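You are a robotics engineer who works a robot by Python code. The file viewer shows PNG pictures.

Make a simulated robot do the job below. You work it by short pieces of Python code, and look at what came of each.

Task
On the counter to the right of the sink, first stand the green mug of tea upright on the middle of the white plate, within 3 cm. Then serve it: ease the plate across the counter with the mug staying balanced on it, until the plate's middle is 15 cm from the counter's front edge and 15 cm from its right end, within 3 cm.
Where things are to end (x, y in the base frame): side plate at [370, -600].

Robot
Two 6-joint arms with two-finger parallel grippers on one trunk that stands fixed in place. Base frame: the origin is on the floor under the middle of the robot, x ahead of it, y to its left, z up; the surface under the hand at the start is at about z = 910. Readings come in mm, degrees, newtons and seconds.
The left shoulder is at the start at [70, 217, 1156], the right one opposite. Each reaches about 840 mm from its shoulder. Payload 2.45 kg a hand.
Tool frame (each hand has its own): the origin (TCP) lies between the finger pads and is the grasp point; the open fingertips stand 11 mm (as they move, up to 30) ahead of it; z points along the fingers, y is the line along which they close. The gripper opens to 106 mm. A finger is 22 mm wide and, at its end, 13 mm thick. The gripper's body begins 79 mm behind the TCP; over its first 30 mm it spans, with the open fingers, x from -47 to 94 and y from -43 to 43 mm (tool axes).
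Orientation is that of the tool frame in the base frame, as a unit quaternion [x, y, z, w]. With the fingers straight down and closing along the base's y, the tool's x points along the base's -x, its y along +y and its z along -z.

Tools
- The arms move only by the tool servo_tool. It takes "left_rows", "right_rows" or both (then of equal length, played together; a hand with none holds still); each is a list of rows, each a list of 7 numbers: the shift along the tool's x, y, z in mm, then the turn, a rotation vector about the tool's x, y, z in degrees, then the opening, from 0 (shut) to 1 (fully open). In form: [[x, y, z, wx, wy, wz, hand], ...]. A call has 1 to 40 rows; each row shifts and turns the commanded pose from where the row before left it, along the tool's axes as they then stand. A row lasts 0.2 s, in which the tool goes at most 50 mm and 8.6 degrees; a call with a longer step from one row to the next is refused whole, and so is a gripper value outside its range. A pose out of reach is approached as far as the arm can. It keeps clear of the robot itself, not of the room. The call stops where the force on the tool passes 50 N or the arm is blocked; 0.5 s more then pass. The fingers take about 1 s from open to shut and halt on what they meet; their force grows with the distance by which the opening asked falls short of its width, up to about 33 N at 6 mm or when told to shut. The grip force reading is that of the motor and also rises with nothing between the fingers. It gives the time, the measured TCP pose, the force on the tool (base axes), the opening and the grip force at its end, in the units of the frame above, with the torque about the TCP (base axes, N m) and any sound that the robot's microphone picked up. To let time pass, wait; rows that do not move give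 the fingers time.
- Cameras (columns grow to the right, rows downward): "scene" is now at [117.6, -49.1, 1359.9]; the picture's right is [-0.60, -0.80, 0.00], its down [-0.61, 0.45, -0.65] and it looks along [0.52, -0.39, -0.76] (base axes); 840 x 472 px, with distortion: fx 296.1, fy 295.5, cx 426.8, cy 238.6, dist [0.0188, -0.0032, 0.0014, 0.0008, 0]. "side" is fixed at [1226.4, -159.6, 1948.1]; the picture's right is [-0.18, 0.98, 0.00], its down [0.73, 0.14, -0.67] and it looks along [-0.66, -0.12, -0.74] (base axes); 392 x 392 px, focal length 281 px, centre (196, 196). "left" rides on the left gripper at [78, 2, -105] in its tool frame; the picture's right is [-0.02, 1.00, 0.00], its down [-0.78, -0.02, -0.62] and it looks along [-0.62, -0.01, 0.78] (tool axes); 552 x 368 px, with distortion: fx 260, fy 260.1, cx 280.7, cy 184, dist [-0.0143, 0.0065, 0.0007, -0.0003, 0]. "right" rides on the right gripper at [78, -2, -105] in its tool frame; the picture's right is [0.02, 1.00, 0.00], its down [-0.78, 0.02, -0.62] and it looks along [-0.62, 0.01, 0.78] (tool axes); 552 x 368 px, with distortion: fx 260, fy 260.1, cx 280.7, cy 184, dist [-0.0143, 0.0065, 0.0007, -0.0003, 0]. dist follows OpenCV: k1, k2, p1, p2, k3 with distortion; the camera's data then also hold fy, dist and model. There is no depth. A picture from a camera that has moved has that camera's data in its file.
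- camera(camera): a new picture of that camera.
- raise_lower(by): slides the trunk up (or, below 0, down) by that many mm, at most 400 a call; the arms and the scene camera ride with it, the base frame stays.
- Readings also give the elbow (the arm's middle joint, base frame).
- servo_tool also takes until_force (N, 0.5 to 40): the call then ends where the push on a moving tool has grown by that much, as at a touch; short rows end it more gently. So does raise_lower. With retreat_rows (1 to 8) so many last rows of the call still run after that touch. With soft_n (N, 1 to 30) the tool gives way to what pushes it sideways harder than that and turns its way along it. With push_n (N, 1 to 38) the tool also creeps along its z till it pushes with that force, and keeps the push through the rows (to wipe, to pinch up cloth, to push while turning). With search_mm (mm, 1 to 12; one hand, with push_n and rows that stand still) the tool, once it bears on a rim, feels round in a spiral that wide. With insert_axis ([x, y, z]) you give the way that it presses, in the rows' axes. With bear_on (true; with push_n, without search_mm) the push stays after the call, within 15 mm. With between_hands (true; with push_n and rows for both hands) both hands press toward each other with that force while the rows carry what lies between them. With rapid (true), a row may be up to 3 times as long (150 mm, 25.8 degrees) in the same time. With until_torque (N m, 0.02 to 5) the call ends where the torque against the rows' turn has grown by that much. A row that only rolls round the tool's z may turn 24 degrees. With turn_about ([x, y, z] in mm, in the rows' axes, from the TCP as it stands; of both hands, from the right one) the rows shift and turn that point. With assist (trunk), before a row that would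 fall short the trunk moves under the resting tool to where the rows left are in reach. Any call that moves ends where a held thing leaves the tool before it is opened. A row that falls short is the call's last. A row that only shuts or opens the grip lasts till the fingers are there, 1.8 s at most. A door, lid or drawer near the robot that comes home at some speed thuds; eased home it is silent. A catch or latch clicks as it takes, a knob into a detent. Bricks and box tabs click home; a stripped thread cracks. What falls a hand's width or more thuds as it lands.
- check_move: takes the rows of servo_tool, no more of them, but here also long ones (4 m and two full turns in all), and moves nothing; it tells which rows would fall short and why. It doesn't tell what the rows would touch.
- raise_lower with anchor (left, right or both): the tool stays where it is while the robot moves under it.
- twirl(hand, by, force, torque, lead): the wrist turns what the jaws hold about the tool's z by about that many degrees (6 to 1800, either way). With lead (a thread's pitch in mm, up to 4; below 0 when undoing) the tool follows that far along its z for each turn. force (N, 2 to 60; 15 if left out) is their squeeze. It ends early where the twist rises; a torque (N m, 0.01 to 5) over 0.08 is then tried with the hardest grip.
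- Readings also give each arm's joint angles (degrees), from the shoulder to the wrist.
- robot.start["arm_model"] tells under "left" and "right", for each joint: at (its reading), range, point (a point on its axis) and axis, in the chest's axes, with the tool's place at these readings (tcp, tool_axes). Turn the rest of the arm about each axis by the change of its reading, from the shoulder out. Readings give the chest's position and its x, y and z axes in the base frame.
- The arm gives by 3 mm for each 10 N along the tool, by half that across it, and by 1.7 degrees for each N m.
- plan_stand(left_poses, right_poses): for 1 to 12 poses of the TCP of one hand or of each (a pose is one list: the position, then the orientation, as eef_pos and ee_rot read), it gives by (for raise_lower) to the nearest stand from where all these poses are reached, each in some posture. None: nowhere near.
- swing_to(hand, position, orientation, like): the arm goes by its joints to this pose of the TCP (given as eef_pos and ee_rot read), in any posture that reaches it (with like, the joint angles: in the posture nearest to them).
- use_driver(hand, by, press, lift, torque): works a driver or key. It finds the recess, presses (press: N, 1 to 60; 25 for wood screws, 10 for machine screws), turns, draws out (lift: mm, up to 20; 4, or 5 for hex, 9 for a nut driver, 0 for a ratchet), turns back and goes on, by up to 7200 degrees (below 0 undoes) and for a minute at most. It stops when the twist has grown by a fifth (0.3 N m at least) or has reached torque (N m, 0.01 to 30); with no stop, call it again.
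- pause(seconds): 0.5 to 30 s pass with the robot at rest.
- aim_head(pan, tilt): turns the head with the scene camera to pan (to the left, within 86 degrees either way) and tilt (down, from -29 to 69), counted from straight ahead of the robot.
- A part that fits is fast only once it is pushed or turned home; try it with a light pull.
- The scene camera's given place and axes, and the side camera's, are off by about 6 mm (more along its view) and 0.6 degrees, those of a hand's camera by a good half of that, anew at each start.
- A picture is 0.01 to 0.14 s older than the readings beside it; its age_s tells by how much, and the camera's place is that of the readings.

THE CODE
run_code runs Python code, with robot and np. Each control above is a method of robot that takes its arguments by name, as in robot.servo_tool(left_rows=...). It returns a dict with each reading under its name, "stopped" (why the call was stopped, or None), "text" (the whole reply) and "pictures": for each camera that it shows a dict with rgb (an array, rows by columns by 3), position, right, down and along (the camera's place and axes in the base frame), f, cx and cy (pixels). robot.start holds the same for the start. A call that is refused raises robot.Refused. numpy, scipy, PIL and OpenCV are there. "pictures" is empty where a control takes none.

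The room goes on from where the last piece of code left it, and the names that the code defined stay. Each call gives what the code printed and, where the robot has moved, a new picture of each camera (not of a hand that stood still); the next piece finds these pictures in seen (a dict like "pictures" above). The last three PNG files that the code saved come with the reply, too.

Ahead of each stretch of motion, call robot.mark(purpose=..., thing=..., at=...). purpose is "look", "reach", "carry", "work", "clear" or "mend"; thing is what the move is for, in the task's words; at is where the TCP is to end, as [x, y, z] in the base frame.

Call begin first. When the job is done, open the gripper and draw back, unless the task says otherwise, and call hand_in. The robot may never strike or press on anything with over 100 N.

Request:
begin()

```text
The code runs in /workdir/runs/start0.
clock: 0.0
left_eef_pos: [401.6, 336.6, 1058.8]
left_ee_rot: [-0.001, 1.0, 0.001, 0.0]
left_contact_force: [0.3, 0.0, 0.0]
left_ft_torque: [0.0, 0.04, -0.04]
left_gripper_width: 106.0
left_finger_force: 0.0
left_joint angles: [-0.7, 135.6, 0.0, 118.0, 131.8, -69.6, 20.5]
left_elbow: [101.0, 427.2, 1369.3]
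right_eef_pos: [332.0, -486.8, 1211.5]
right_ee_rot: [0.001, 1.0, 0.0, 0.0]
right_contact_force: [0.2, -0.5, 0.4]
right_ft_torque: [-0.01, -0.01, -0.02]
right_gripper_width: 106.0
right_finger_force: 0.0
right_joint angles: [26.0, 116.2, 0.0, 94.7, 118.1, -113.8, 4.6]
right_elbow: [39.6, -484.0, 1285.6]
trunk travel left (down, up): [-629.0, 311.0]
chest position: [2.3, -0.7, 1155.6]
chest axes: [[1.0, 0.0002, -0.0017], [-0.0002, 1.0, 0.0005], [0.0017, -0.0005, 1.0]]
head pan, tilt: [-36.6, 49.4]
at 0 s; pictures: scene, right, left, side
```

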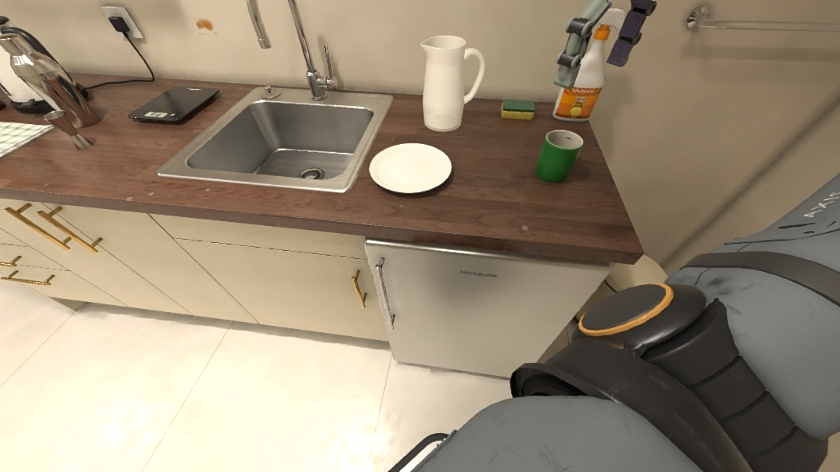

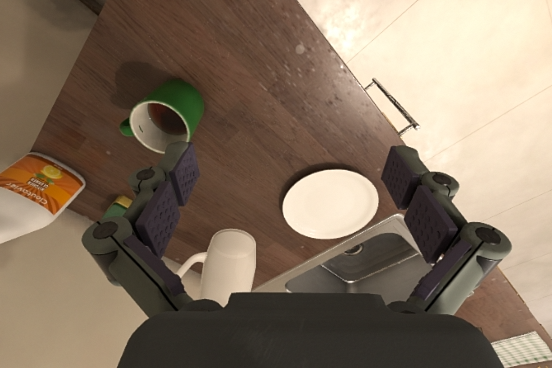

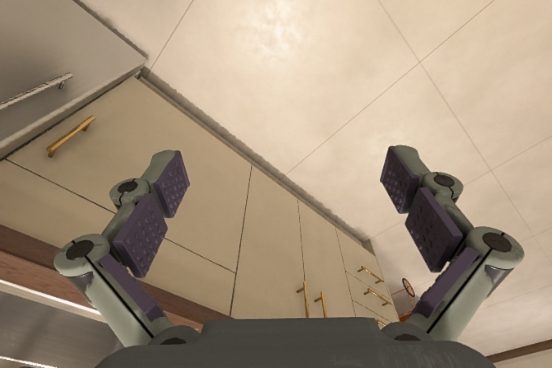

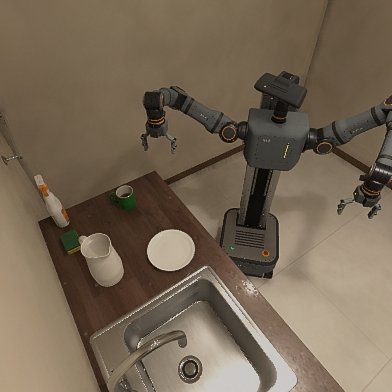

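```python
import cv2, json
from PIL import Image
S=robot.start
print(S.keys())
P=S['pictures']
for k,p in P.items():
    print(k,{a:b for a,b in p.items() if a!='rgb'},p['rgb'].shape)
print(S['arm_model'])
def crop(p,box,s,name):
    im=Image.fromarray(p['rgb']).crop(box); im=im.resize((im.width*s,im.height*s),Image.BICUBIC); im.save(name)
crop(P['scene'],(340,0,680,290),4,'a.png')
crop(P['right'],(0,0,440,320),3,'b.png')
crop(P['side'],(20,150,260,350),5,'c.png')
```

```text
dict_keys(['stopped', 'text', 'clock', 'left_eef_pos', 'left_ee_rot', 'left_contact_force', 'left_ft_torque', 'left_gripper_width', 'left_finger_force', 'left_joint angles', 'left_elbow', 'right_eef_pos', 'right_ee_rot', 'right_contact_force', 'right_ft_torque', 'right_gripper_width', 'right_finger_force', 'right_joint angles', 'right_elbow', 'trunk travel left (down, up)', 'chest position', 'chest axes', 'head pan, tilt', 'pictures', 'arm_model'])
scene {'position': array([ 117.6,  -49.1, 1359.9]), 'right': array([-5.96e-01, -8.03e-01,  7.00e-04]), 'down': array([-0.6112,  0.4531, -0.6489]), 'along': array([ 0.5208, -0.3872, -0.7608]), 'f': 296.1, 'cx': 426.8, 'cy': 238.6, 'fy': 295.5, 'dist': array([ 0.0188, -0.0032,  0.0014,  0.0008,  0.    ]), 'model': 'radial', 'age_s': 0.029} (472, 840, 3)
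right {'position': array([ 253.6, -489.3, 1317.4]), 'right': array([-0.0206,  0.9998,  0.0019]), 'down': array([0.7835, 0.015 , 0.6211]), 'along': array([ 0.621 ,  0.0143, -0.7837]), 'f': 260.0, 'cx': 280.7, 'cy': 184.0, 'fy': 260.1, 'dist': array([-0.0143,  0.0065,  0.0007, -0.0003,  0.    ]), 'model': 'radial', 'age_s': 0.038} (368, 552, 3)
left {'position': array([ 324.5,  339.6, 1162.7]), 'right': array([0.0211, 0.9998, 0.0014]), 'down': array([ 0.7835, -0.0174,  0.6211]), 'along': array([ 0.6211, -0.012 , -0.7837]), 'f': 260.0, 'cx': 280.7, 'cy': 184.0, 'fy': 260.1, 'dist': array([-0.0143,  0.0065,  0.0007, -0.0003,  0.    ]), 'model': 'radial', 'age_s': 0.021} (368, 552, 3)
side {'position': array([1226.4, -159.6, 1948.1]), 'right': array([-0.1847,  0.9828,  0.    ]), 'down': array([ 0.7303,  0.1373, -0.6692]), 'along': array([-0.6577, -0.1236, -0.743 ]), 'f': 280.7, 'cx': 196.0, 'cy': 196.0, 'age_s': 0.062} (392, 392, 3)
{'left': {'at': [-0.75, 135.63, 0.0, 117.98, 131.77, -69.64, 20.47], 'range': [[-66.0, 170.0], [-23.0, 147.0], [0.0, 0.0], [2.0, 144.0], [-164.0, 164.0], [-115.0, 55.0], [-172.0, 172.0]], 'point': [[68.0, 148.2, 0.5], [68.0, 217.2, 0.5], [68.7, 279.7, 64.2], [100.0, 425.5, 212.7], [204.8, 409.9, 195.6], [397.5, 337.9, 120.0], [397.7, 337.9, 65.0]], 'axis': [[0.0, -1.0, 0.0005], [0.9999, 0.0, -0.0113], [0.0, 0.0, 0.0], [-0.0079, 0.7145, -0.6996], [-0.8792, 0.3283, 0.3452], [-0.35, -0.9368, -0.0005], [-0.0029, 0.0005, 1.0]], 'slides': [False, False, False, False, False, False, False], 'tcp': [398.1, 337.8, -97.0], 'tool_axes': [[-1.0, 0.0003, -0.0029], [0.0003, 1.0, -0.0005], [0.0029, -0.0005, -1.0]]}, 'right': {'at': [25.99, 116.21, 0.0, 94.68, 118.15, -113.81, 4.57], 'range': [[-66.0, 170.0], [-23.0, 147.0], [0.0, 0.0], [2.0, 144.0], [-164.0, 164.0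], [-115.0, 55.0], [-172.0, 172.0]], 'point': [[68.0, -147.1, 0.6], [68.0, -216.1, 0.7], [50.6, -296.2, 36.1], [36.7, -483.1, 131.9], [127.2, -501.9, 186.5], [326.9, -485.8, 275.5], [327.0, -485.8, 220.5]], 'axis': [[0.0, -1.0, 0.0005], [-0.8981, -0.0002, -0.4398], [0.0, 0.0, 0.0], [-0.3946, 0.4421, 0.8055], [0.911, 0.0735, 0.4059], [0.0801, -0.9968, 0.0007], [0.0025, -0.0005, -1.0]], 'slides': [False, False, False, False, False, False, False], 'tcp': [327.4, -485.9, 58.5], 'tool_axes': [[-1.0, -0.0003, -0.0025], [-0.0003, 1.0, -0.0005], [0.0025, -0.0005, -1.0]]}}
at 0 s; pictures: a.png, b.png, c.png
```

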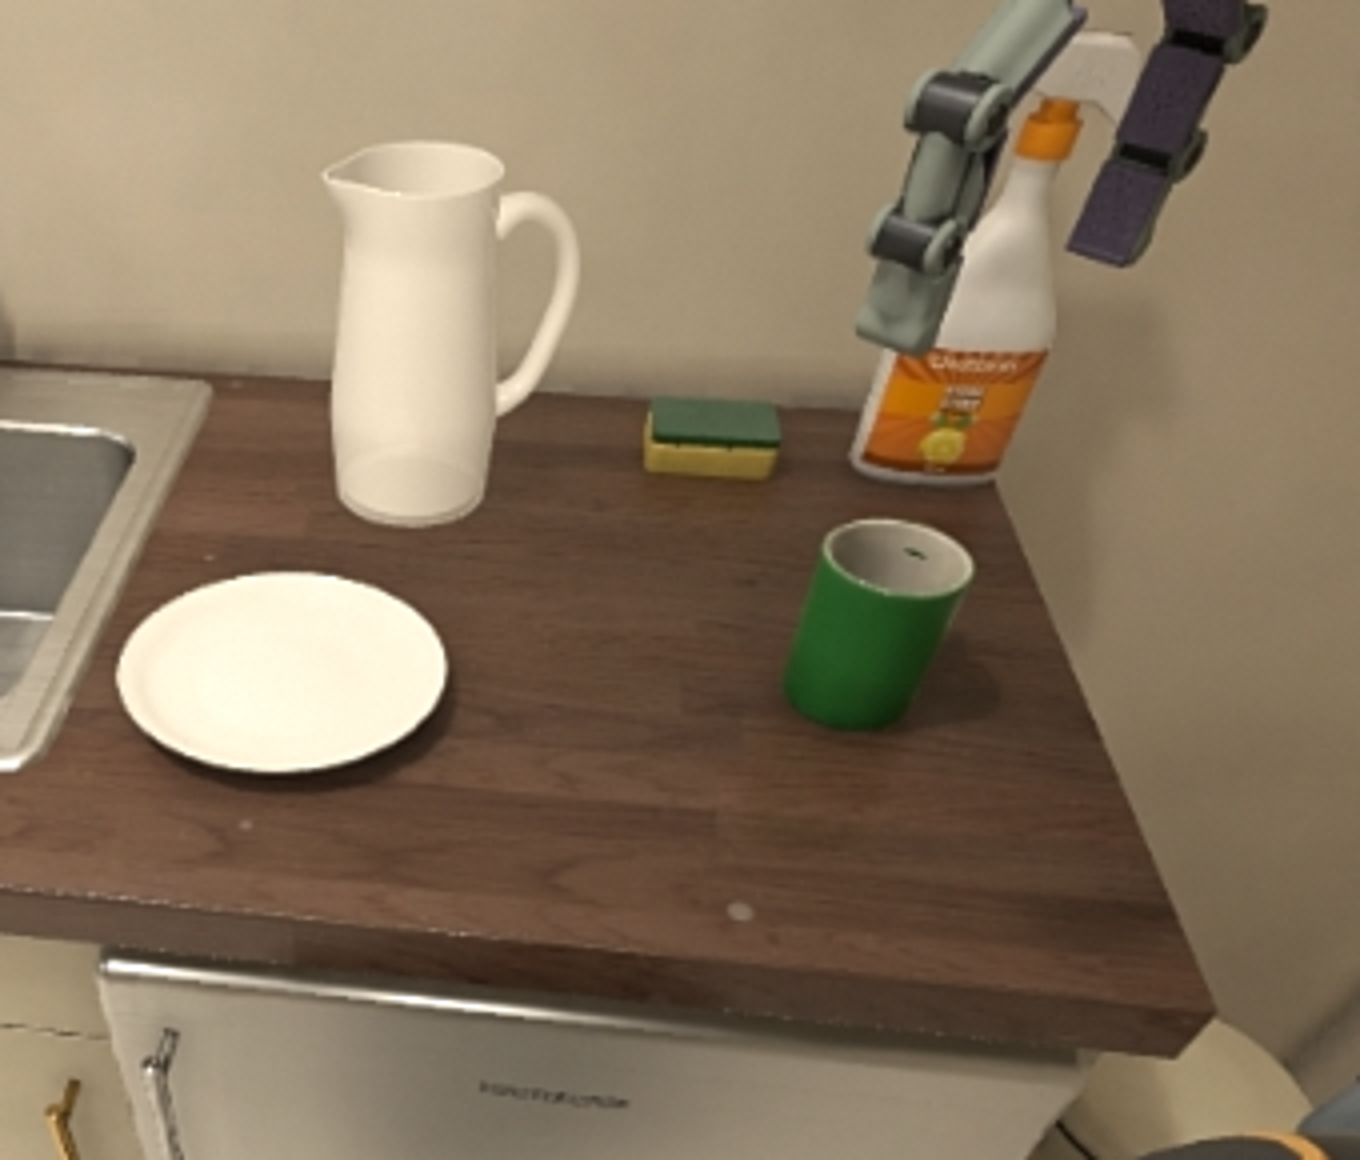

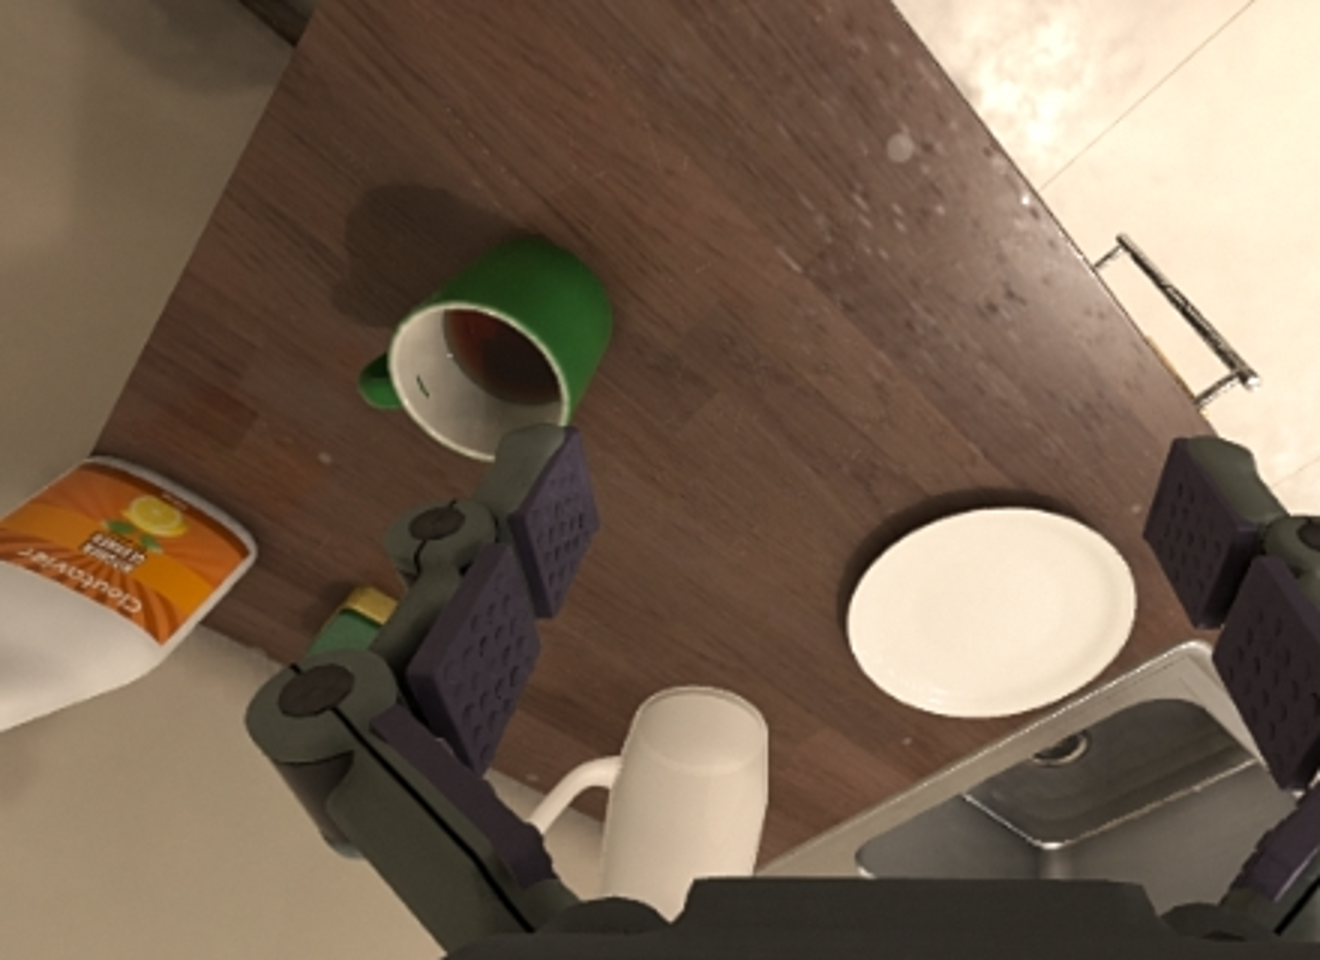

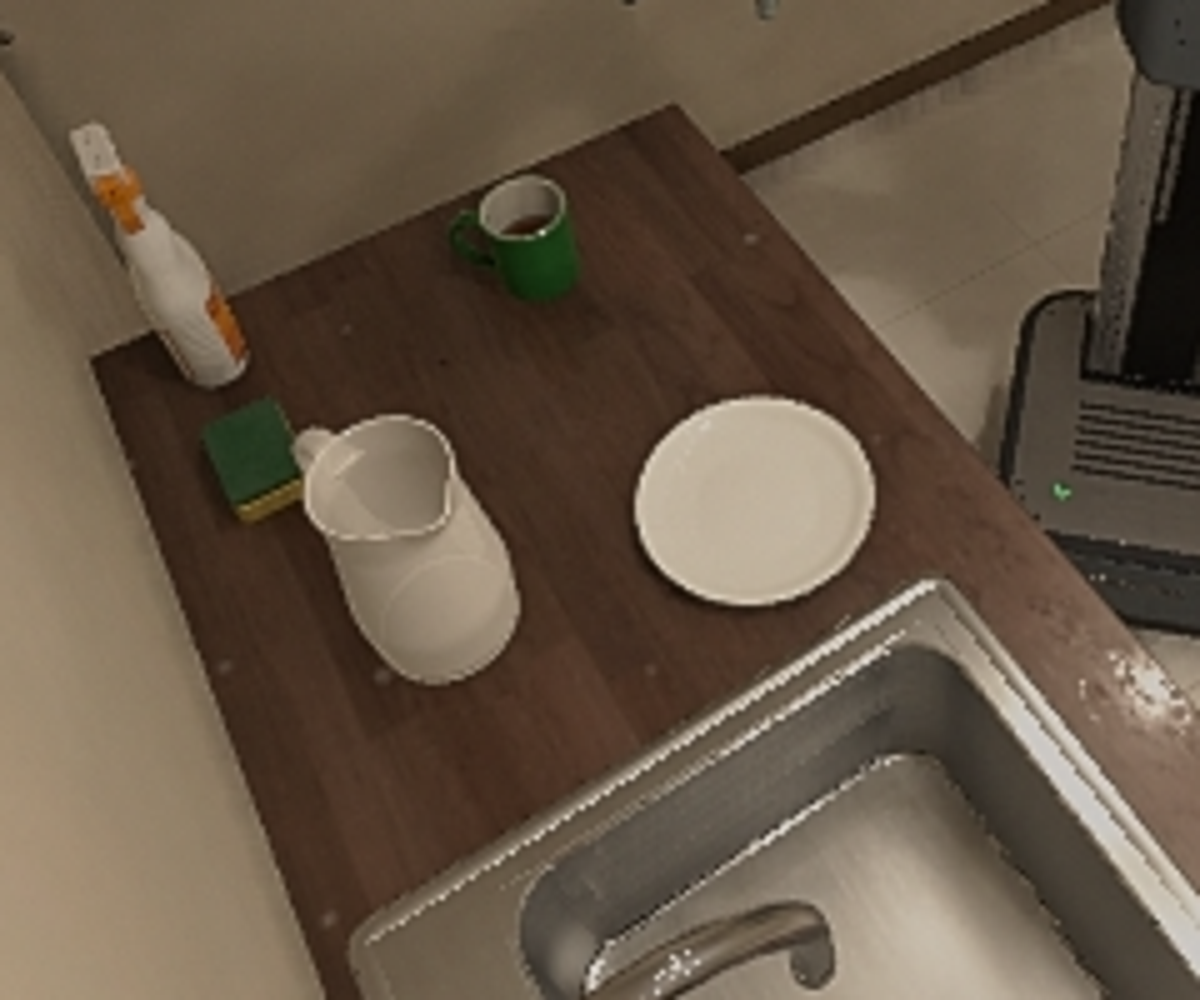

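```python
from scipy.spatial.transform import Rotation as Rot, Slerp
from scipy.optimize import least_squares
np.set_printoptions(precision=1,suppress=True)
def KD(p):
    return np.array([[p['f'],0,p['cx']],[0,p.get('fy',p['f']),p['cy']],[0,0,1.]]), np.array(p.get('dist',np.zeros(5)),float)
def ray(p,uv):
    K,D=KD(p); n=cv2.undistortPoints(np.array(uv,float).reshape(-1,1,2),K,D).reshape(-1,2)
    d=n[:,:1]*p['right']+n[:,1:]*p['down']+p['along']
    return d/np.linalg.norm(d,axis=1,keepdims=True)
def onz(p,uv,z):
    d=ray(p,uv); t=(z-p['position'][2])/d[:,2]
    return p['position']+d*t[:,None]
def proj(p,X):
    K,D=KD(p); X=np.array(X,float).reshape(-1,3)-p['position']
    c=np.stack([X@p['right'],X@p['down'],X@p['along']],1)
    return cv2.projectPoints(c,np.zeros(3),np.zeros(3),K,D)[0].reshape(-1,2)
def tri(obs):
    A=np.zeros((3,3));b=np.zeros(3)
    for p,uv in obs:
        d=ray(p,uv)[0]; M=np.eye(3)-np.outer(d,d); A+=M; b+=M@p['position']
    X=np.linalg.solve(A,b)
    return X,[np.round(proj(p,X)[0]-np.array(uv),1) for p,uv in obs]
sc,rt,sd=P['scene'],P['right'],P['side']
A=lambda x,y:(340+(x+.5)/4-.5,(y+.5)/4-.5)
B=lambda x,y:((x+.5)/3-.5,(y+.5)/3-.5)
C=lambda x,y:(20+(x+.5)/5-.5,150+(y+.5)/5-.5)
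print('spot',tri([(sc,A(741,911)),(rt,B(900,148)),(sd,C(751,239))]))
print('spot2',tri([(sc,A(246,824)),(rt,B(1136,509)),(sd,C(879,439))]))
print('spot3',tri([(sc,A(210,557)),(rt,B(907,741)),(sd,C(650,670))]))
print('spot4',tri([(rt,B(324,458)),(sd,C(346,329))]))
print('corner',tri([(sc,A(1214,1010)),(sd,C(675,103))]))
for z in (905,910,915):
    print(z,'front',onz(sc,[A(0,886),A(500,932),A(1214,1010)],z),'right',onz(sc,[A(1000,485),A(1100,735)],z))
print('rt front',onz(rt,[B(893,0),B(1095,268),B(1200,410)],910),'rt end',onz(rt,[B(318,0),B(200,228),B(95,450)],910))
print('sd',onz(sd,[C(675,103),C(91,359),C(1200,695)],910))
```

```text
spot (array([ 332.9, -460.9,  903.9]), [array([-1.1,  0.6]), array([-1. ,  0.4]), array([-0.1, -0.4])])
spot2 (array([ 542.7, -291.8,  902.5]), [array([-0.6,  0.5]), array([-0.2,  0.3]), array([-0.2, -0.2])])
spot3 (array([ 787.3, -425. ,  901.9]), [array([0.4, 0.6]), array([-0.6,  1. ]), array([0.5, 0. ])])
spot4 (array([ 514.6, -808.1,  900.6]), [array([-0.6,  0.1]), array([0.2, 0.1])])
corner (array([ 154.8, -592.6,  904.1]), [array([-1.5,  0.5]), array([-0.3, -0.4])])
905 front [[ 578.6 -161.   905. ]
 [ 395.7 -352.7  905. ]
 [ 153.8 -595.2  905. ]] right [[ 513.2 -956.8  905. ]
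 [ 302.2 -743.6  905. ]]
910 front [[ 573.6 -159.8  910. ]
 [ 392.7 -349.3  910. ]
 [ 153.4 -589.2  910. ]] right [[ 508.8 -946.8  910. ]
 [ 300.2 -735.9  910. ]]
915 front [[ 568.5 -158.6  915. ]
 [ 389.6 -346.   915. ]
 [ 153.  -583.2  915. ]] right [[ 504.5 -936.8  915. ]
 [ 298.2 -728.3  915. ]]
rt front [[ 273.7 -466.7  910. ]
 [ 385.4 -355.1  910. ]
 [ 465.8 -275.5  910. ]] rt end [[ 278.3 -713.   910. ]
 [ 373.8 -809.5  910. ]
 [ 505.1 -936.5  910. ]]
sd [[  163.8  -587.9   910. ]
 [  596.6 -1018.8   910. ]
 [  732.4    -4.1   910. ]]
at 0 s; pictures: none, as the robot has not moved
```

```python
def blob_contour(p,seed,thr,up=4):
    g=cv2.cvtColor(p['rgb'],cv2.COLOR_RGB2GRAY)
    g=cv2.resize(g,None,fx=up,fy=up,interpolation=cv2.INTER_CUBIC)
    m=(g>thr).astype(np.uint8)
    m=cv2.morphologyEx(m,cv2.MORPH_OPEN,np.ones((9,9),np.uint8))
    n,l=cv2.connectedComponents(m)
    k=l[int(seed[1]*up),int(seed[0]*up)]
    c=max(cv2.findContours((l==k).astype(np.uint8),cv2.RETR_EXTERNAL,cv2.CHAIN_APPROX_NONE)[0],key=len).reshape(-1,2)
    return (c+.5)/up-.5
def fitcirc(obs,x0,fixz=None):
    def res(x):
        z=x[2] if fixz is None else fixz
        return np.concatenate([(np.linalg.norm(onz(p,c,z)[:,:2]-x[:2],axis=1)-x[3])/np.sqrt(len(c))*10 for p,c in obs])
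    r=least_squares(res,x0,loss='soft_l1')
    return r.x, np.sqrt(np.sum(r.fun**2)/100/len(obs))
obs=[(sc,blob_contour(sc,(410,168),150)),(rt,blob_contour(rt,(330,203),150)),(sd,blob_contour(sd,(171,250),115))]
print('plate',fitcirc(obs,[600,-400,920,90]))
for i in range(3):
    for z in (915,920,925): print(i,z,fitcirc([obs[i]],[600,-400,920,90],z))
for pr in ((0,1),(0,2),(1,2)): print(pr,fitcirc([obs[i] for i in pr],[600,-400,920,90]))
crop(sc,(525,120,595,190),12,'a.png')
crop(rt,(110,70,215,165),9,'b.png')
crop(sd,(102,177,146,217),20,'c.png')
```

```text
plate (array([ 630.3, -379.8,  922.9,  100. ]), np.float64(1.7373938388215175))
0 915 (array([ 641.4, -386.1,  921.1,  102.6]), np.float64(0.5051487864980996))
0 920 (array([ 635.5, -382.3,  920. ,  101.4]), np.float64(0.4994712015262469))
0 925 (array([ 629.6, -378.5,  920. ,  100.3]), np.float64(0.4937937005709945))
1 915 (array([ 635. , -376.3,  923.6,  100.8]), np.float64(0.33477083588157586))
1 920 (array([ 630.3, -377.8,  919.7,   99.5]), np.float64(0.33061111710690716))
1 925 (array([ 625.6, -379.2,  915.4,   98.3]), np.float64(0.32645140255494826))
2 915 (array([ 626.3, -382. ,  920. ,  100.7]), np.float64(0.6285565822178028))
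2 920 (array([ 629.2, -381. ,  920. ,  100.2]), np.float64(0.6255140582893902))
2 925 (array([ 632.1, -379.9,  920.1,   99.7]), np.float64(0.6224715417581763))
(0, 1) (array([ 627.2, -378.9,  925.3,   99.2]), np.float64(1.7846710576962503))
(0, 2) (array([ 631.2, -379.9,  923.5,  100.3]), np.float64(0.7027124915133186))
(1, 2) (array([ 629.6, -379.4,  921.1,   99.7]), np.float64(1.1357287048183484))
at 0 s; pictures: a.png, b.png, c.png
```

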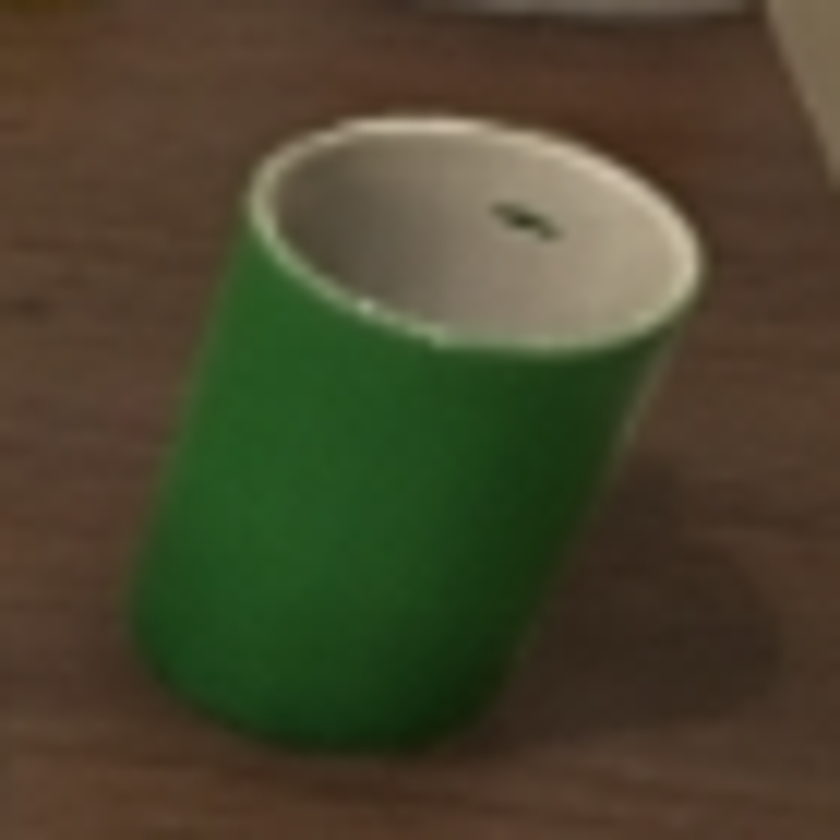

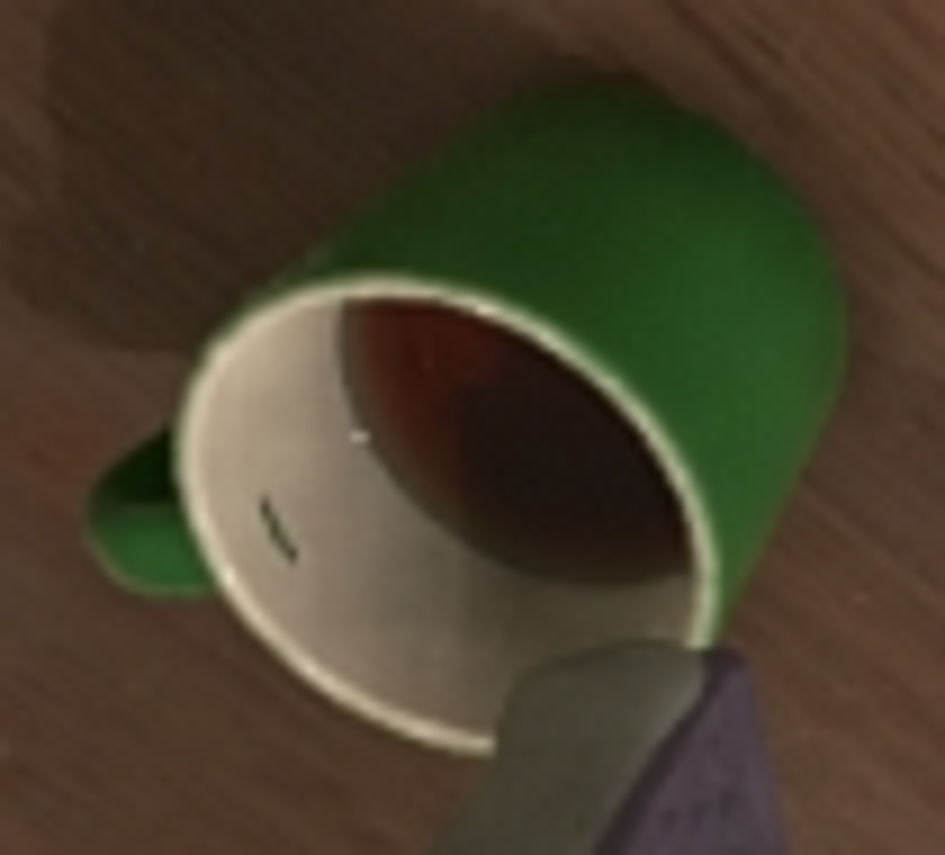

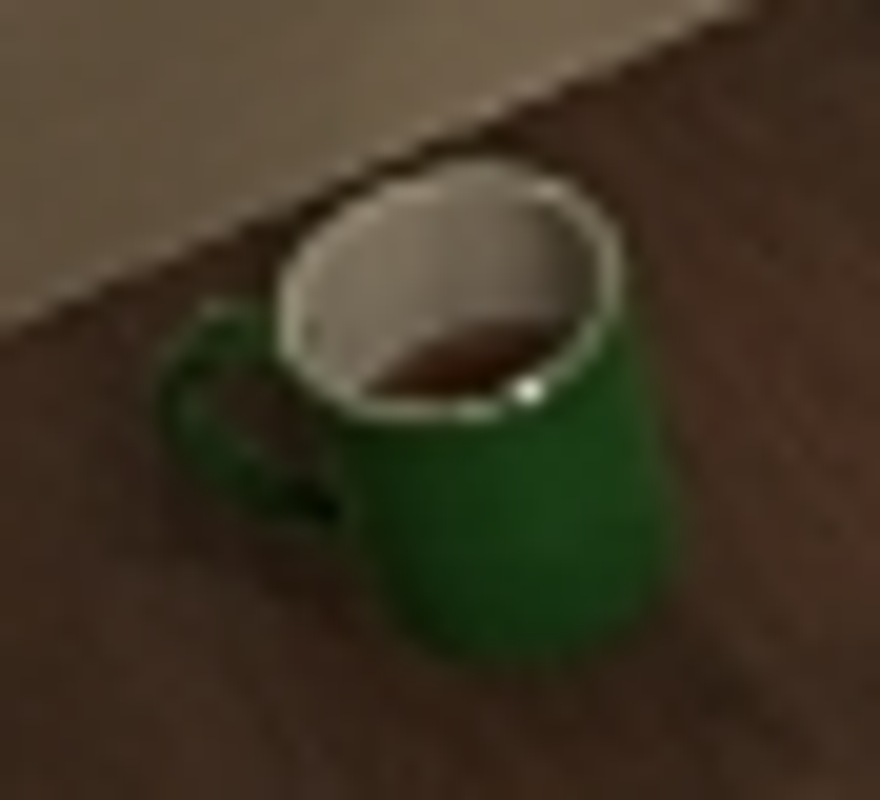

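```python
def cv_(x0,y0,s): return lambda pts: np.array([(x0+(x+.5)/s-.5,y0+(y+.5)/s-.5) for x,y in pts])
a=cv_(525,120,12);b=cv_(110,70,9);c=cv_(102,177,20)
mo=[(sc,a([(248,200),(285,148),(360,119),(450,116),(560,142),(660,195),(703,265),(670,322),(560,354),(440,348),(350,315),(275,258)])),
(rt,b([(174,450),(205,355),(280,295),(380,276),(490,300),(600,365),(680,460),(720,590),(480,753),(370,722),(270,650),(200,555)])),
(sd,c([(277,320),(310,245),(390,185),(480,158),(570,182),(624,260),(600,345),(530,405),(440,422),(345,410),(295,370)]))]
print(fitcirc(mo,[400,-700,1010,40]))
for i in range(3):
    for z in (1005,1010,1015): print(i,z,fitcirc([mo[i]],[400,-700,1010,40],z))
for pr in ((0,1),(0,2),(1,2)): print(pr,fitcirc([mo[i] for i in pr],[400,-700,1010,40]))
print('handle stub',tri([(sc,a([(523,220)])[0]),(rt,b([(278,531)])[0])]))
print('base sc',onz(sc,a([(135,640),(200,715),(330,755),(440,745),(495,700)]),903))
print('base rt',onz(rt,b([(530,95),(610,75),(700,115),(800,205),(845,320)]),903))
print('jug base',onz(sc,[A(338,490),A(410,527),A(484,495)],903))
print('spray',onz(sc,[A(850,465),A(920,485),A(995,480)],903), tri([(sc,A(1050,130)),(sd,C(120,195))]))
print('sponge',onz(sc,[A(645,470),A(772,478)],903))
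print('sink',onz(sc,[A(20,770),A(48,745),A(213,388)],903))
```

```text
(array([ 417.1, -648.7, 1001.1,   40.6]), np.float64(2.4619984341309817))
0 1005 (array([ 413.5, -644.2, 1009.1,   40. ]), np.float64(0.7163730587399769))
0 1010 (array([ 409.3, -635.8, 1008.8,   39.4]), np.float64(0.7062057640628658))
0 1015 (array([ 405.2, -627.4, 1009.9,   38.9]), np.float64(0.6960359846742988))
1 1005 (array([ 411.6, -644.6, 1009.1,   38.2]), np.float64(0.19258789756031375))
1 1010 (array([ 409.1, -642.1, 1010. ,   37.6]), np.float64(0.18949418024287573))
1 1015 (array([ 406.6, -639.6, 1010.3,   36.9]), np.float64(0.1864019860184231))
2 1005 (array([ 422.8, -645.9, 1010. ,   40.3]), np.float64(1.1777530100439184))
2 1010 (array([ 427. , -643.3, 1010. ,   40. ]), np.float64(1.1714702556669299))
2 1015 (array([ 431.3, -640.7, 1010.5,   39.8]), np.float64(1.1651882444969146))
(0, 1) (array([ 412.9, -643.6, 1005.4,   39.5]), np.float64(1.1911543582086774))
(0, 2) (array([ 417.6, -650.5, 1000.8,   40.8]), np.float64(1.7536071029681584))
(1, 2) (array([ 416.1, -649.6,  996.2,   39.6]), np.float64(1.4436884391157165))
handle stub (array([ 420. , -677.6,  991.3]), [array([0.5, 0.3]), array([0.4, 1. ])])
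base sc [[ 442.1 -628.8  903. ]
 [ 417.9 -619.9  903. ]
 [ 394.  -630.5  903. ]
 [ 382.9 -650.7  903. ]
 [ 385.3 -671.6  903. ]]
base rt [[ 380.  -659.7  903. ]
 [ 376.4 -645.2  903. ]
 [ 382.9 -631.1  903. ]
 [ 398.2 -616.5  903. ]
 [ 419.1 -612.   903. ]]
jug base [[ 811.  -553.8  903. ]
 [ 736.3 -564.5  903. ]
 [ 738.9 -638.2  903. ]]
spray [[ 602.9 -895.9  903. ]
 [ 551.2 -912.9  903. ]
 [ 521.7 -964.4  903. ]] (array([ 563.9, -918.2, 1122.9]), [array([-2.5,  2.1]), array([-0.7, -1.4])])
sponge [[ 693.1 -763.2  903. ]
 [ 625.8 -832.   903. ]]
sink [[ 660.  -212.6  903. ]
 [ 670.7 -236.2  903. ]
 [1013.6 -569.7  903. ]]
at 0 s; pictures: none, as the robot has not moved
```

```python
AM=S['arm_model']['right']
def fk(q,chest=np.array(S['chest position']),CA=np.array(S['chest axes']).T):
    R=np.eye(3);t=np.zeros(3);pts=[]
    for i in range(7):
        ax=np.array(AM['axis'][i]);p=np.array(AM['point'][i])
        pts.append(CA@(R@p+t)+chest)
        if np.linalg.norm(ax)<.5: continue
        Ri=Rot.from_rotvec(ax/np.linalg.norm(ax)*np.radians(q[i]-AM['at'][i])).as_matrix()
        t=R@(p-Ri@p)+t;R=R@Ri
    return CA@(R@np.array(AM['tcp'])+t)+chest, CA@R@np.array(AM['tool_axes']).T,np.array(pts)
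def ik(p,R,q0):
    idx=[0,1,3,4,5,6];rg=np.array(AM['range'])[idx]
    def f(x):
        q=np.zeros(7);q[idx]=x;pp,RR,_=fk(q)
        return np.r_[pp-p,Rot.from_matrix(R.T@RR).as_rotvec()*200]
    r=least_squares(f,np.clip(np.array(q0)[idx],rg[:,0]+.01,rg[:,1]-.01),bounds=(rg[:,0],rg[:,1]))
    q=np.zeros(7);q[idx]=r.x;return q,np.linalg.norm(r.fun)
def Rd(az,lean=0):
    # tool x at azimuth az, z down; lean>0: fingertips swing toward tool +x
    a=np.radians(az);x=np.array([np.cos(a),np.sin(a),0]);z=np.array([0,0,-1.]);y=np.cross(z,x)
    return np.stack([x,y,z],1)@Rot.from_rotvec([0,np.radians(lean),0]).as_matrix()
u=lambda az:np.array([np.cos(np.radians(az)),np.sin(np.radians(az)),0])
q=np.array(S['right_joint angles'])
for e in (100,120,130,135,140,144):
    qq=q.copy();qq[3]=e;pts=fk(qq)[2];print(e,np.linalg.norm(pts[5]-pts[1]))
for name,p,R in [('above',[415,-648,1060],Rd(102)),('grasp',[415,-648,985],Rd(102)),('lift',[415,-648,1030],Rd(102)),('over',[630,-380,1030],Rd(65)),('place',[630,-380,990],Rd(65))]+[('push%d'%az,np.array([630,-380,928])+112*u(az),Rd(az)) for az in (90,80,70,60,50)]+[('end',np.array([370,-600,928])+102*u(az),Rd(az)) for az in (40,20,10,0)]:
    q,e=ik(np.array(p,float),R,q);print(name,np.array(p),q,round(e,1),fk(q)[2][3])
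crop(P['left'],(360,130,540,350),5,'a.png')
crop(P['scene'],(540,0,670,100),8,'b.png')
crop(P['side'],(325,170,392,235),14,'c.png')
```

```text
100 444.2261161764441
120 361.8115741217229
130 316.3635697618656
135 292.7343555707072
140 268.5659399106376
144 248.87739259090188
above [ 415 -648 1060] [-16.4 116.3   0.   60.7 120.7 -87.8  52. ] 0.0 [ 136.2 -483.5 1274.4]
grasp [ 415 -648  985] [-19.2 110.    0.   65.4 115.8 -80.5  54.6] 0.0 [ 131.7 -496.6 1242.3]
lift [ 415 -648 1030] [-16.7 113.4   0.   63.1 118.1 -85.1  53.4] 0.0 [ 132.7 -490.  1260.6]
over [ 630 -380 1030] [-36.2 147.    0.   75.7 163.5 -55.2 100.5] 72.3 [ 241.7 -378.9 1340. ]
place [ 630 -380  990] [-40.2 147.    0.   76.5 164.  -51.1  99.8] 69.5 [ 254.  -378.9 1327.8]
push90 [ 630. -268.  928.] [-36.7 147.    0.   98.1 164.  -28.7  79.2] 117.5 [ 243.3 -378.9 1338.6]
push80 [ 649.4 -269.7  928. ] [-37.3 147.    0.   97.  164.  -27.2  88.7] 128.2 [ 245.1 -378.9 1336.9]
push70 [ 668.3 -274.8  928. ] [-38.  147.    0.   95.5 164.  -26.2  98. ] 137.4 [ 247.5 -378.9 1334.5]
push60 [ 686. -283.  928.] [-39.  147.    0.   93.6 164.  -25.6 107.3] 144.9 [ 250.5 -378.9 1331.4]
push50 [ 702.  -294.2  928. ] [-40.1 147.    0.   91.3 164.  -25.4 116.6] 150.4 [ 253.9 -378.9 1327.9]
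end [ 448.1 -534.4  928. ] [-24.1 114.4   0.   86.1 116.  -67.5 136.2] 0.0 [ 147.7 -487.8 1256.3]
end [ 465.8 -565.1  928. ] [-34.  121.3   0.   75.3 128.2 -64.4 146.1] 0.0 [ 181.4 -471.1 1267.8]
end [ 470.5 -582.3  928. ] [-37.9 123.    0.   70.  132.8 -64.5 151.5] 0.0 [ 193.2 -466.5 1265.7]
end [ 472. -600.  928.] [-41.3 123.8   0.   64.8 136.6 -65.2 157.1] 0.0 [ 202.  -464.1 1261. ]
at 0 s; pictures: a.png, b.png, c.png
```

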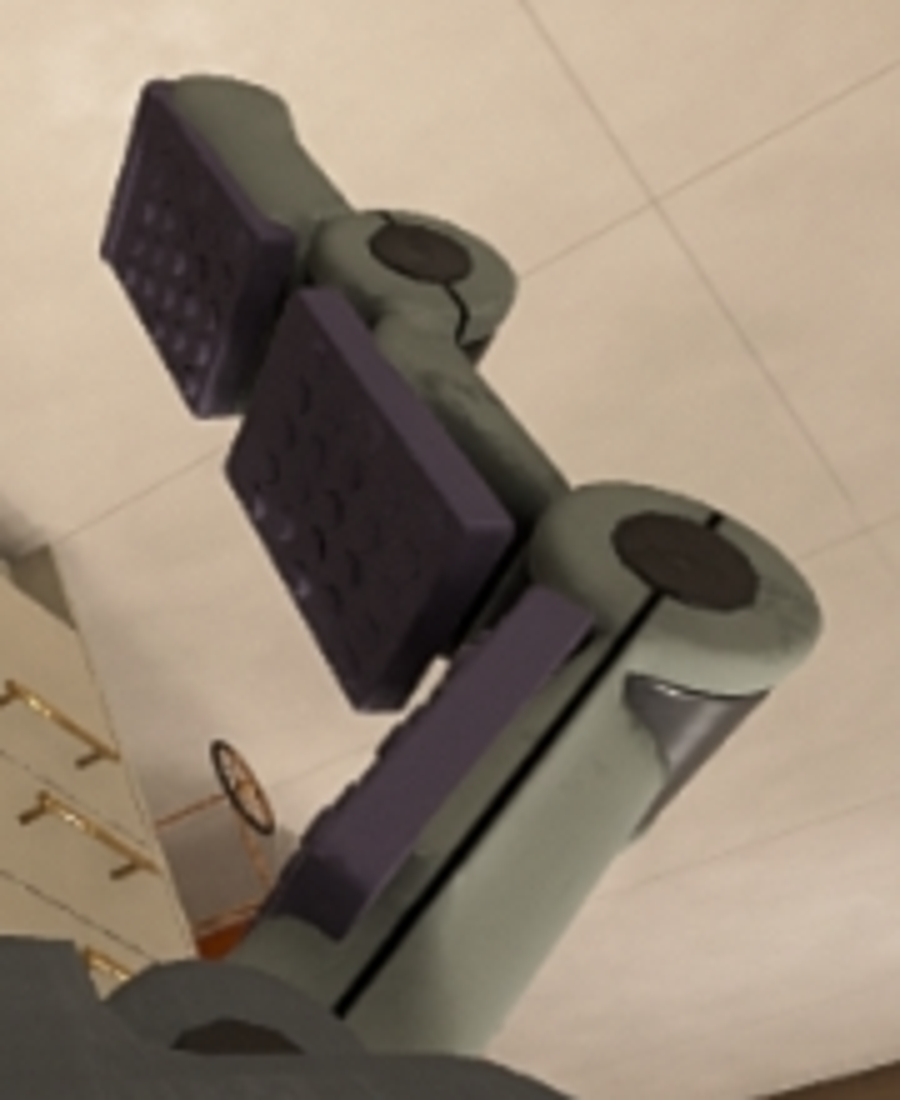

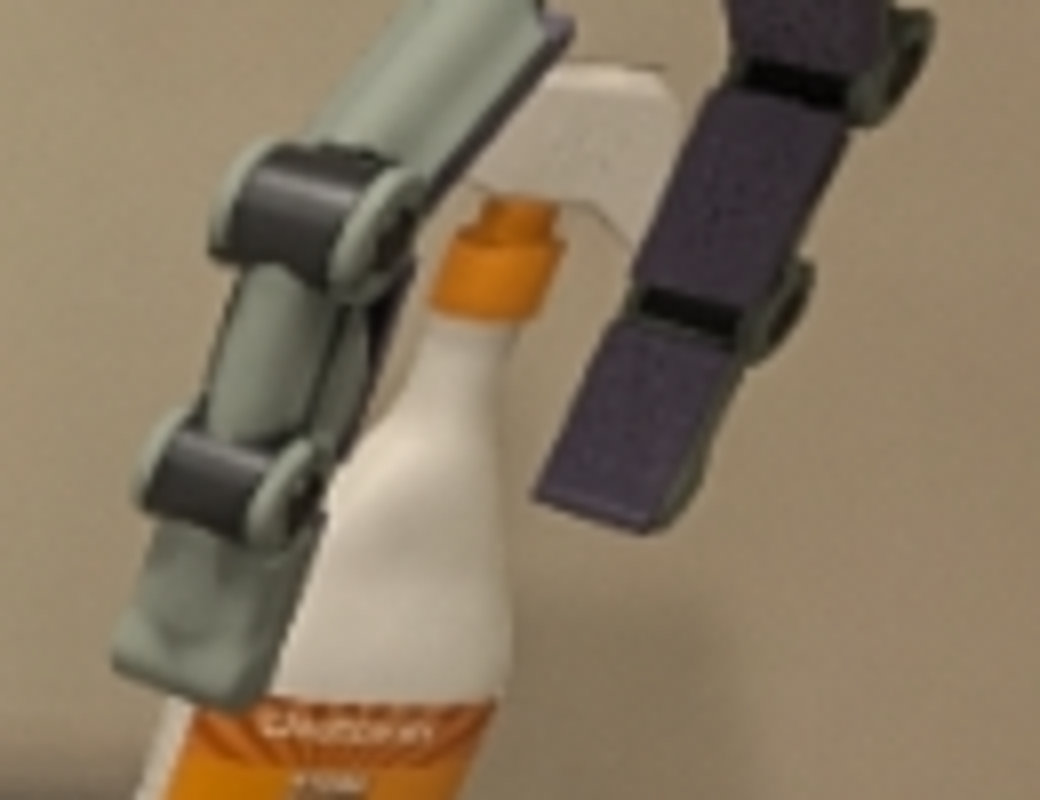

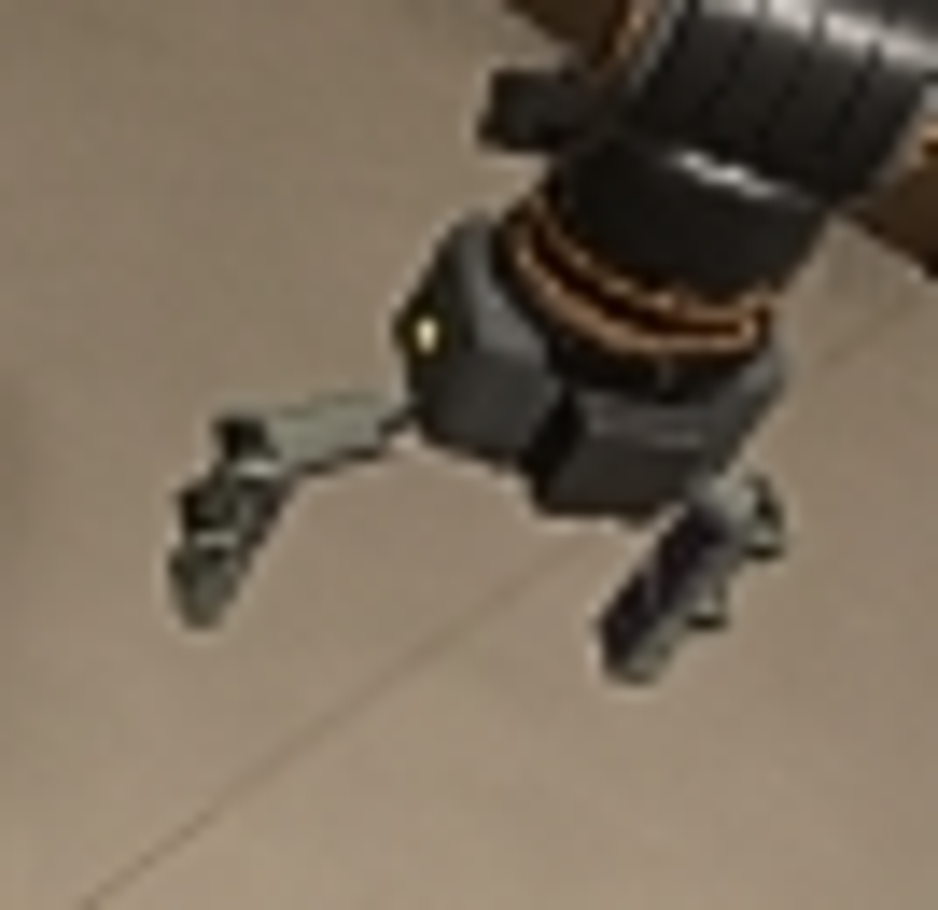

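```python
q0=np.array(S['right_joint angles'])
for e in (2,10,20,30,40,60):
    qq=q0.copy();qq[3]=e;pts=fk(qq)[2];print(e,np.linalg.norm(pts[5]-pts[1]))
rng=np.random.default_rng(0);RG=np.array(AM['range'])
def allik(p,R,dz=0,n=14):
    out=[];best=1e9
    for i in range(n):
        q,e=ik(np.array(p,float)-[0,0,dz],R,RG[:,0]+rng.random(7)*(RG[:,1]-RG[:,0]));best=min(best,e)
        if e<.5 and not any(np.abs(q-o).max()<2 for o in out): out.append(q)
    return out,round(best,1)
quat=lambda R:Rot.from_matrix(R).as_quat().tolist()
tests=[('grasp',[415,-648,985],Rd(102)),('place',[630,-380,990],Rd(65))]+[('push%d'%az,np.array([630,-380,928])+112*u(az),Rd(az)) for az in (90,70,60,50)]
for name,p,R in tests:
    print(name,robot.plan_stand(right_poses=[list(map(float,p))+quat(R)])['text'])
    for dz in (-100,0,100,200):
        print('  ',dz,allik(p,R,dz,8))
```

```text
2 621.0617463655652
10 622.9138482756325
20 620.9683805683944
30 614.3044902570186
40 602.9731387664493
60 566.6898897369873
grasp by: 0.0
   -100 ([], np.float64(28.8))
   0 ([array([  34.4,   70. ,    0. ,   65.4,   57.6, -113.3,   52.7])], np.float64(0.0))
   100 ([array([ 18.5,  69.5,   0. ,  65.1,  63.9, -98.6,  54.5]), array([-36.4, 110.4,   0. ,  65.1, 123.8, -65.2,  52.2])], np.float64(0.0))
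   200 ([array([ -65.2,  119.9,    0. ,   57.1,  -28.5,   49.6, -140.2]), array([ 17.1,  60. ,   0. ,  57. ,  55.9, -89.3,  49.9])], np.float64(0.0))
place by: 100.0
   -100 ([], np.float64(13.7))
   0 ([], np.float64(14.0))
   100 ([array([  57.2,   18.2,    0. ,   51. ,   10.3, -109.3,  103. ])], np.float64(0.0))
   200 ([array([ 53. ,  16.9,   0. ,  40.8,  10.1, -94.9, 102.2])], np.float64(0.0))
push90 by: 100.0
   -100 ([], np.float64(35.5))
   0 ([], np.float64(14.5))
   100 ([array([  48.9,    5.9,    0. ,   57.1,    4.1, -106.1,   86.7])], np.float64(0.0))
   200 ([array([ 47.5,   5.3,   0. ,  41.8,   3.6, -89.4,  86.1])], np.float64(0.0))
push70 by: None
   -100 ([], np.float64(2.1))
   0 ([array([  67.3,    6. ,    0. ,   41.4,    2.4, -108.8,  105.3])], np.float64(0.0))
   100 ([array([ 62.1,   5.7,   0. ,  33.3,   2.7, -95.5, 105.2])], np.float64(0.0))
   200 ([], np.float64(9.8))
push60 by: None
   -100 ([], np.float64(1.9))
   0 ([array([  76.9,    6.3,    0. ,   23.1,    1.4, -100.1,  114.1])], np.float64(0.0))
   100 ([], np.float64(4.3))
   200 ([], np.float64(22.0))
push50 by: None
   -100 ([], np.float64(13.4))
   0 ([], np.float64(9.2))
   100 ([], np.float64(15.9))
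   200 ([], np.float64(33.6))
at 0 s; pictures: scene, side
```

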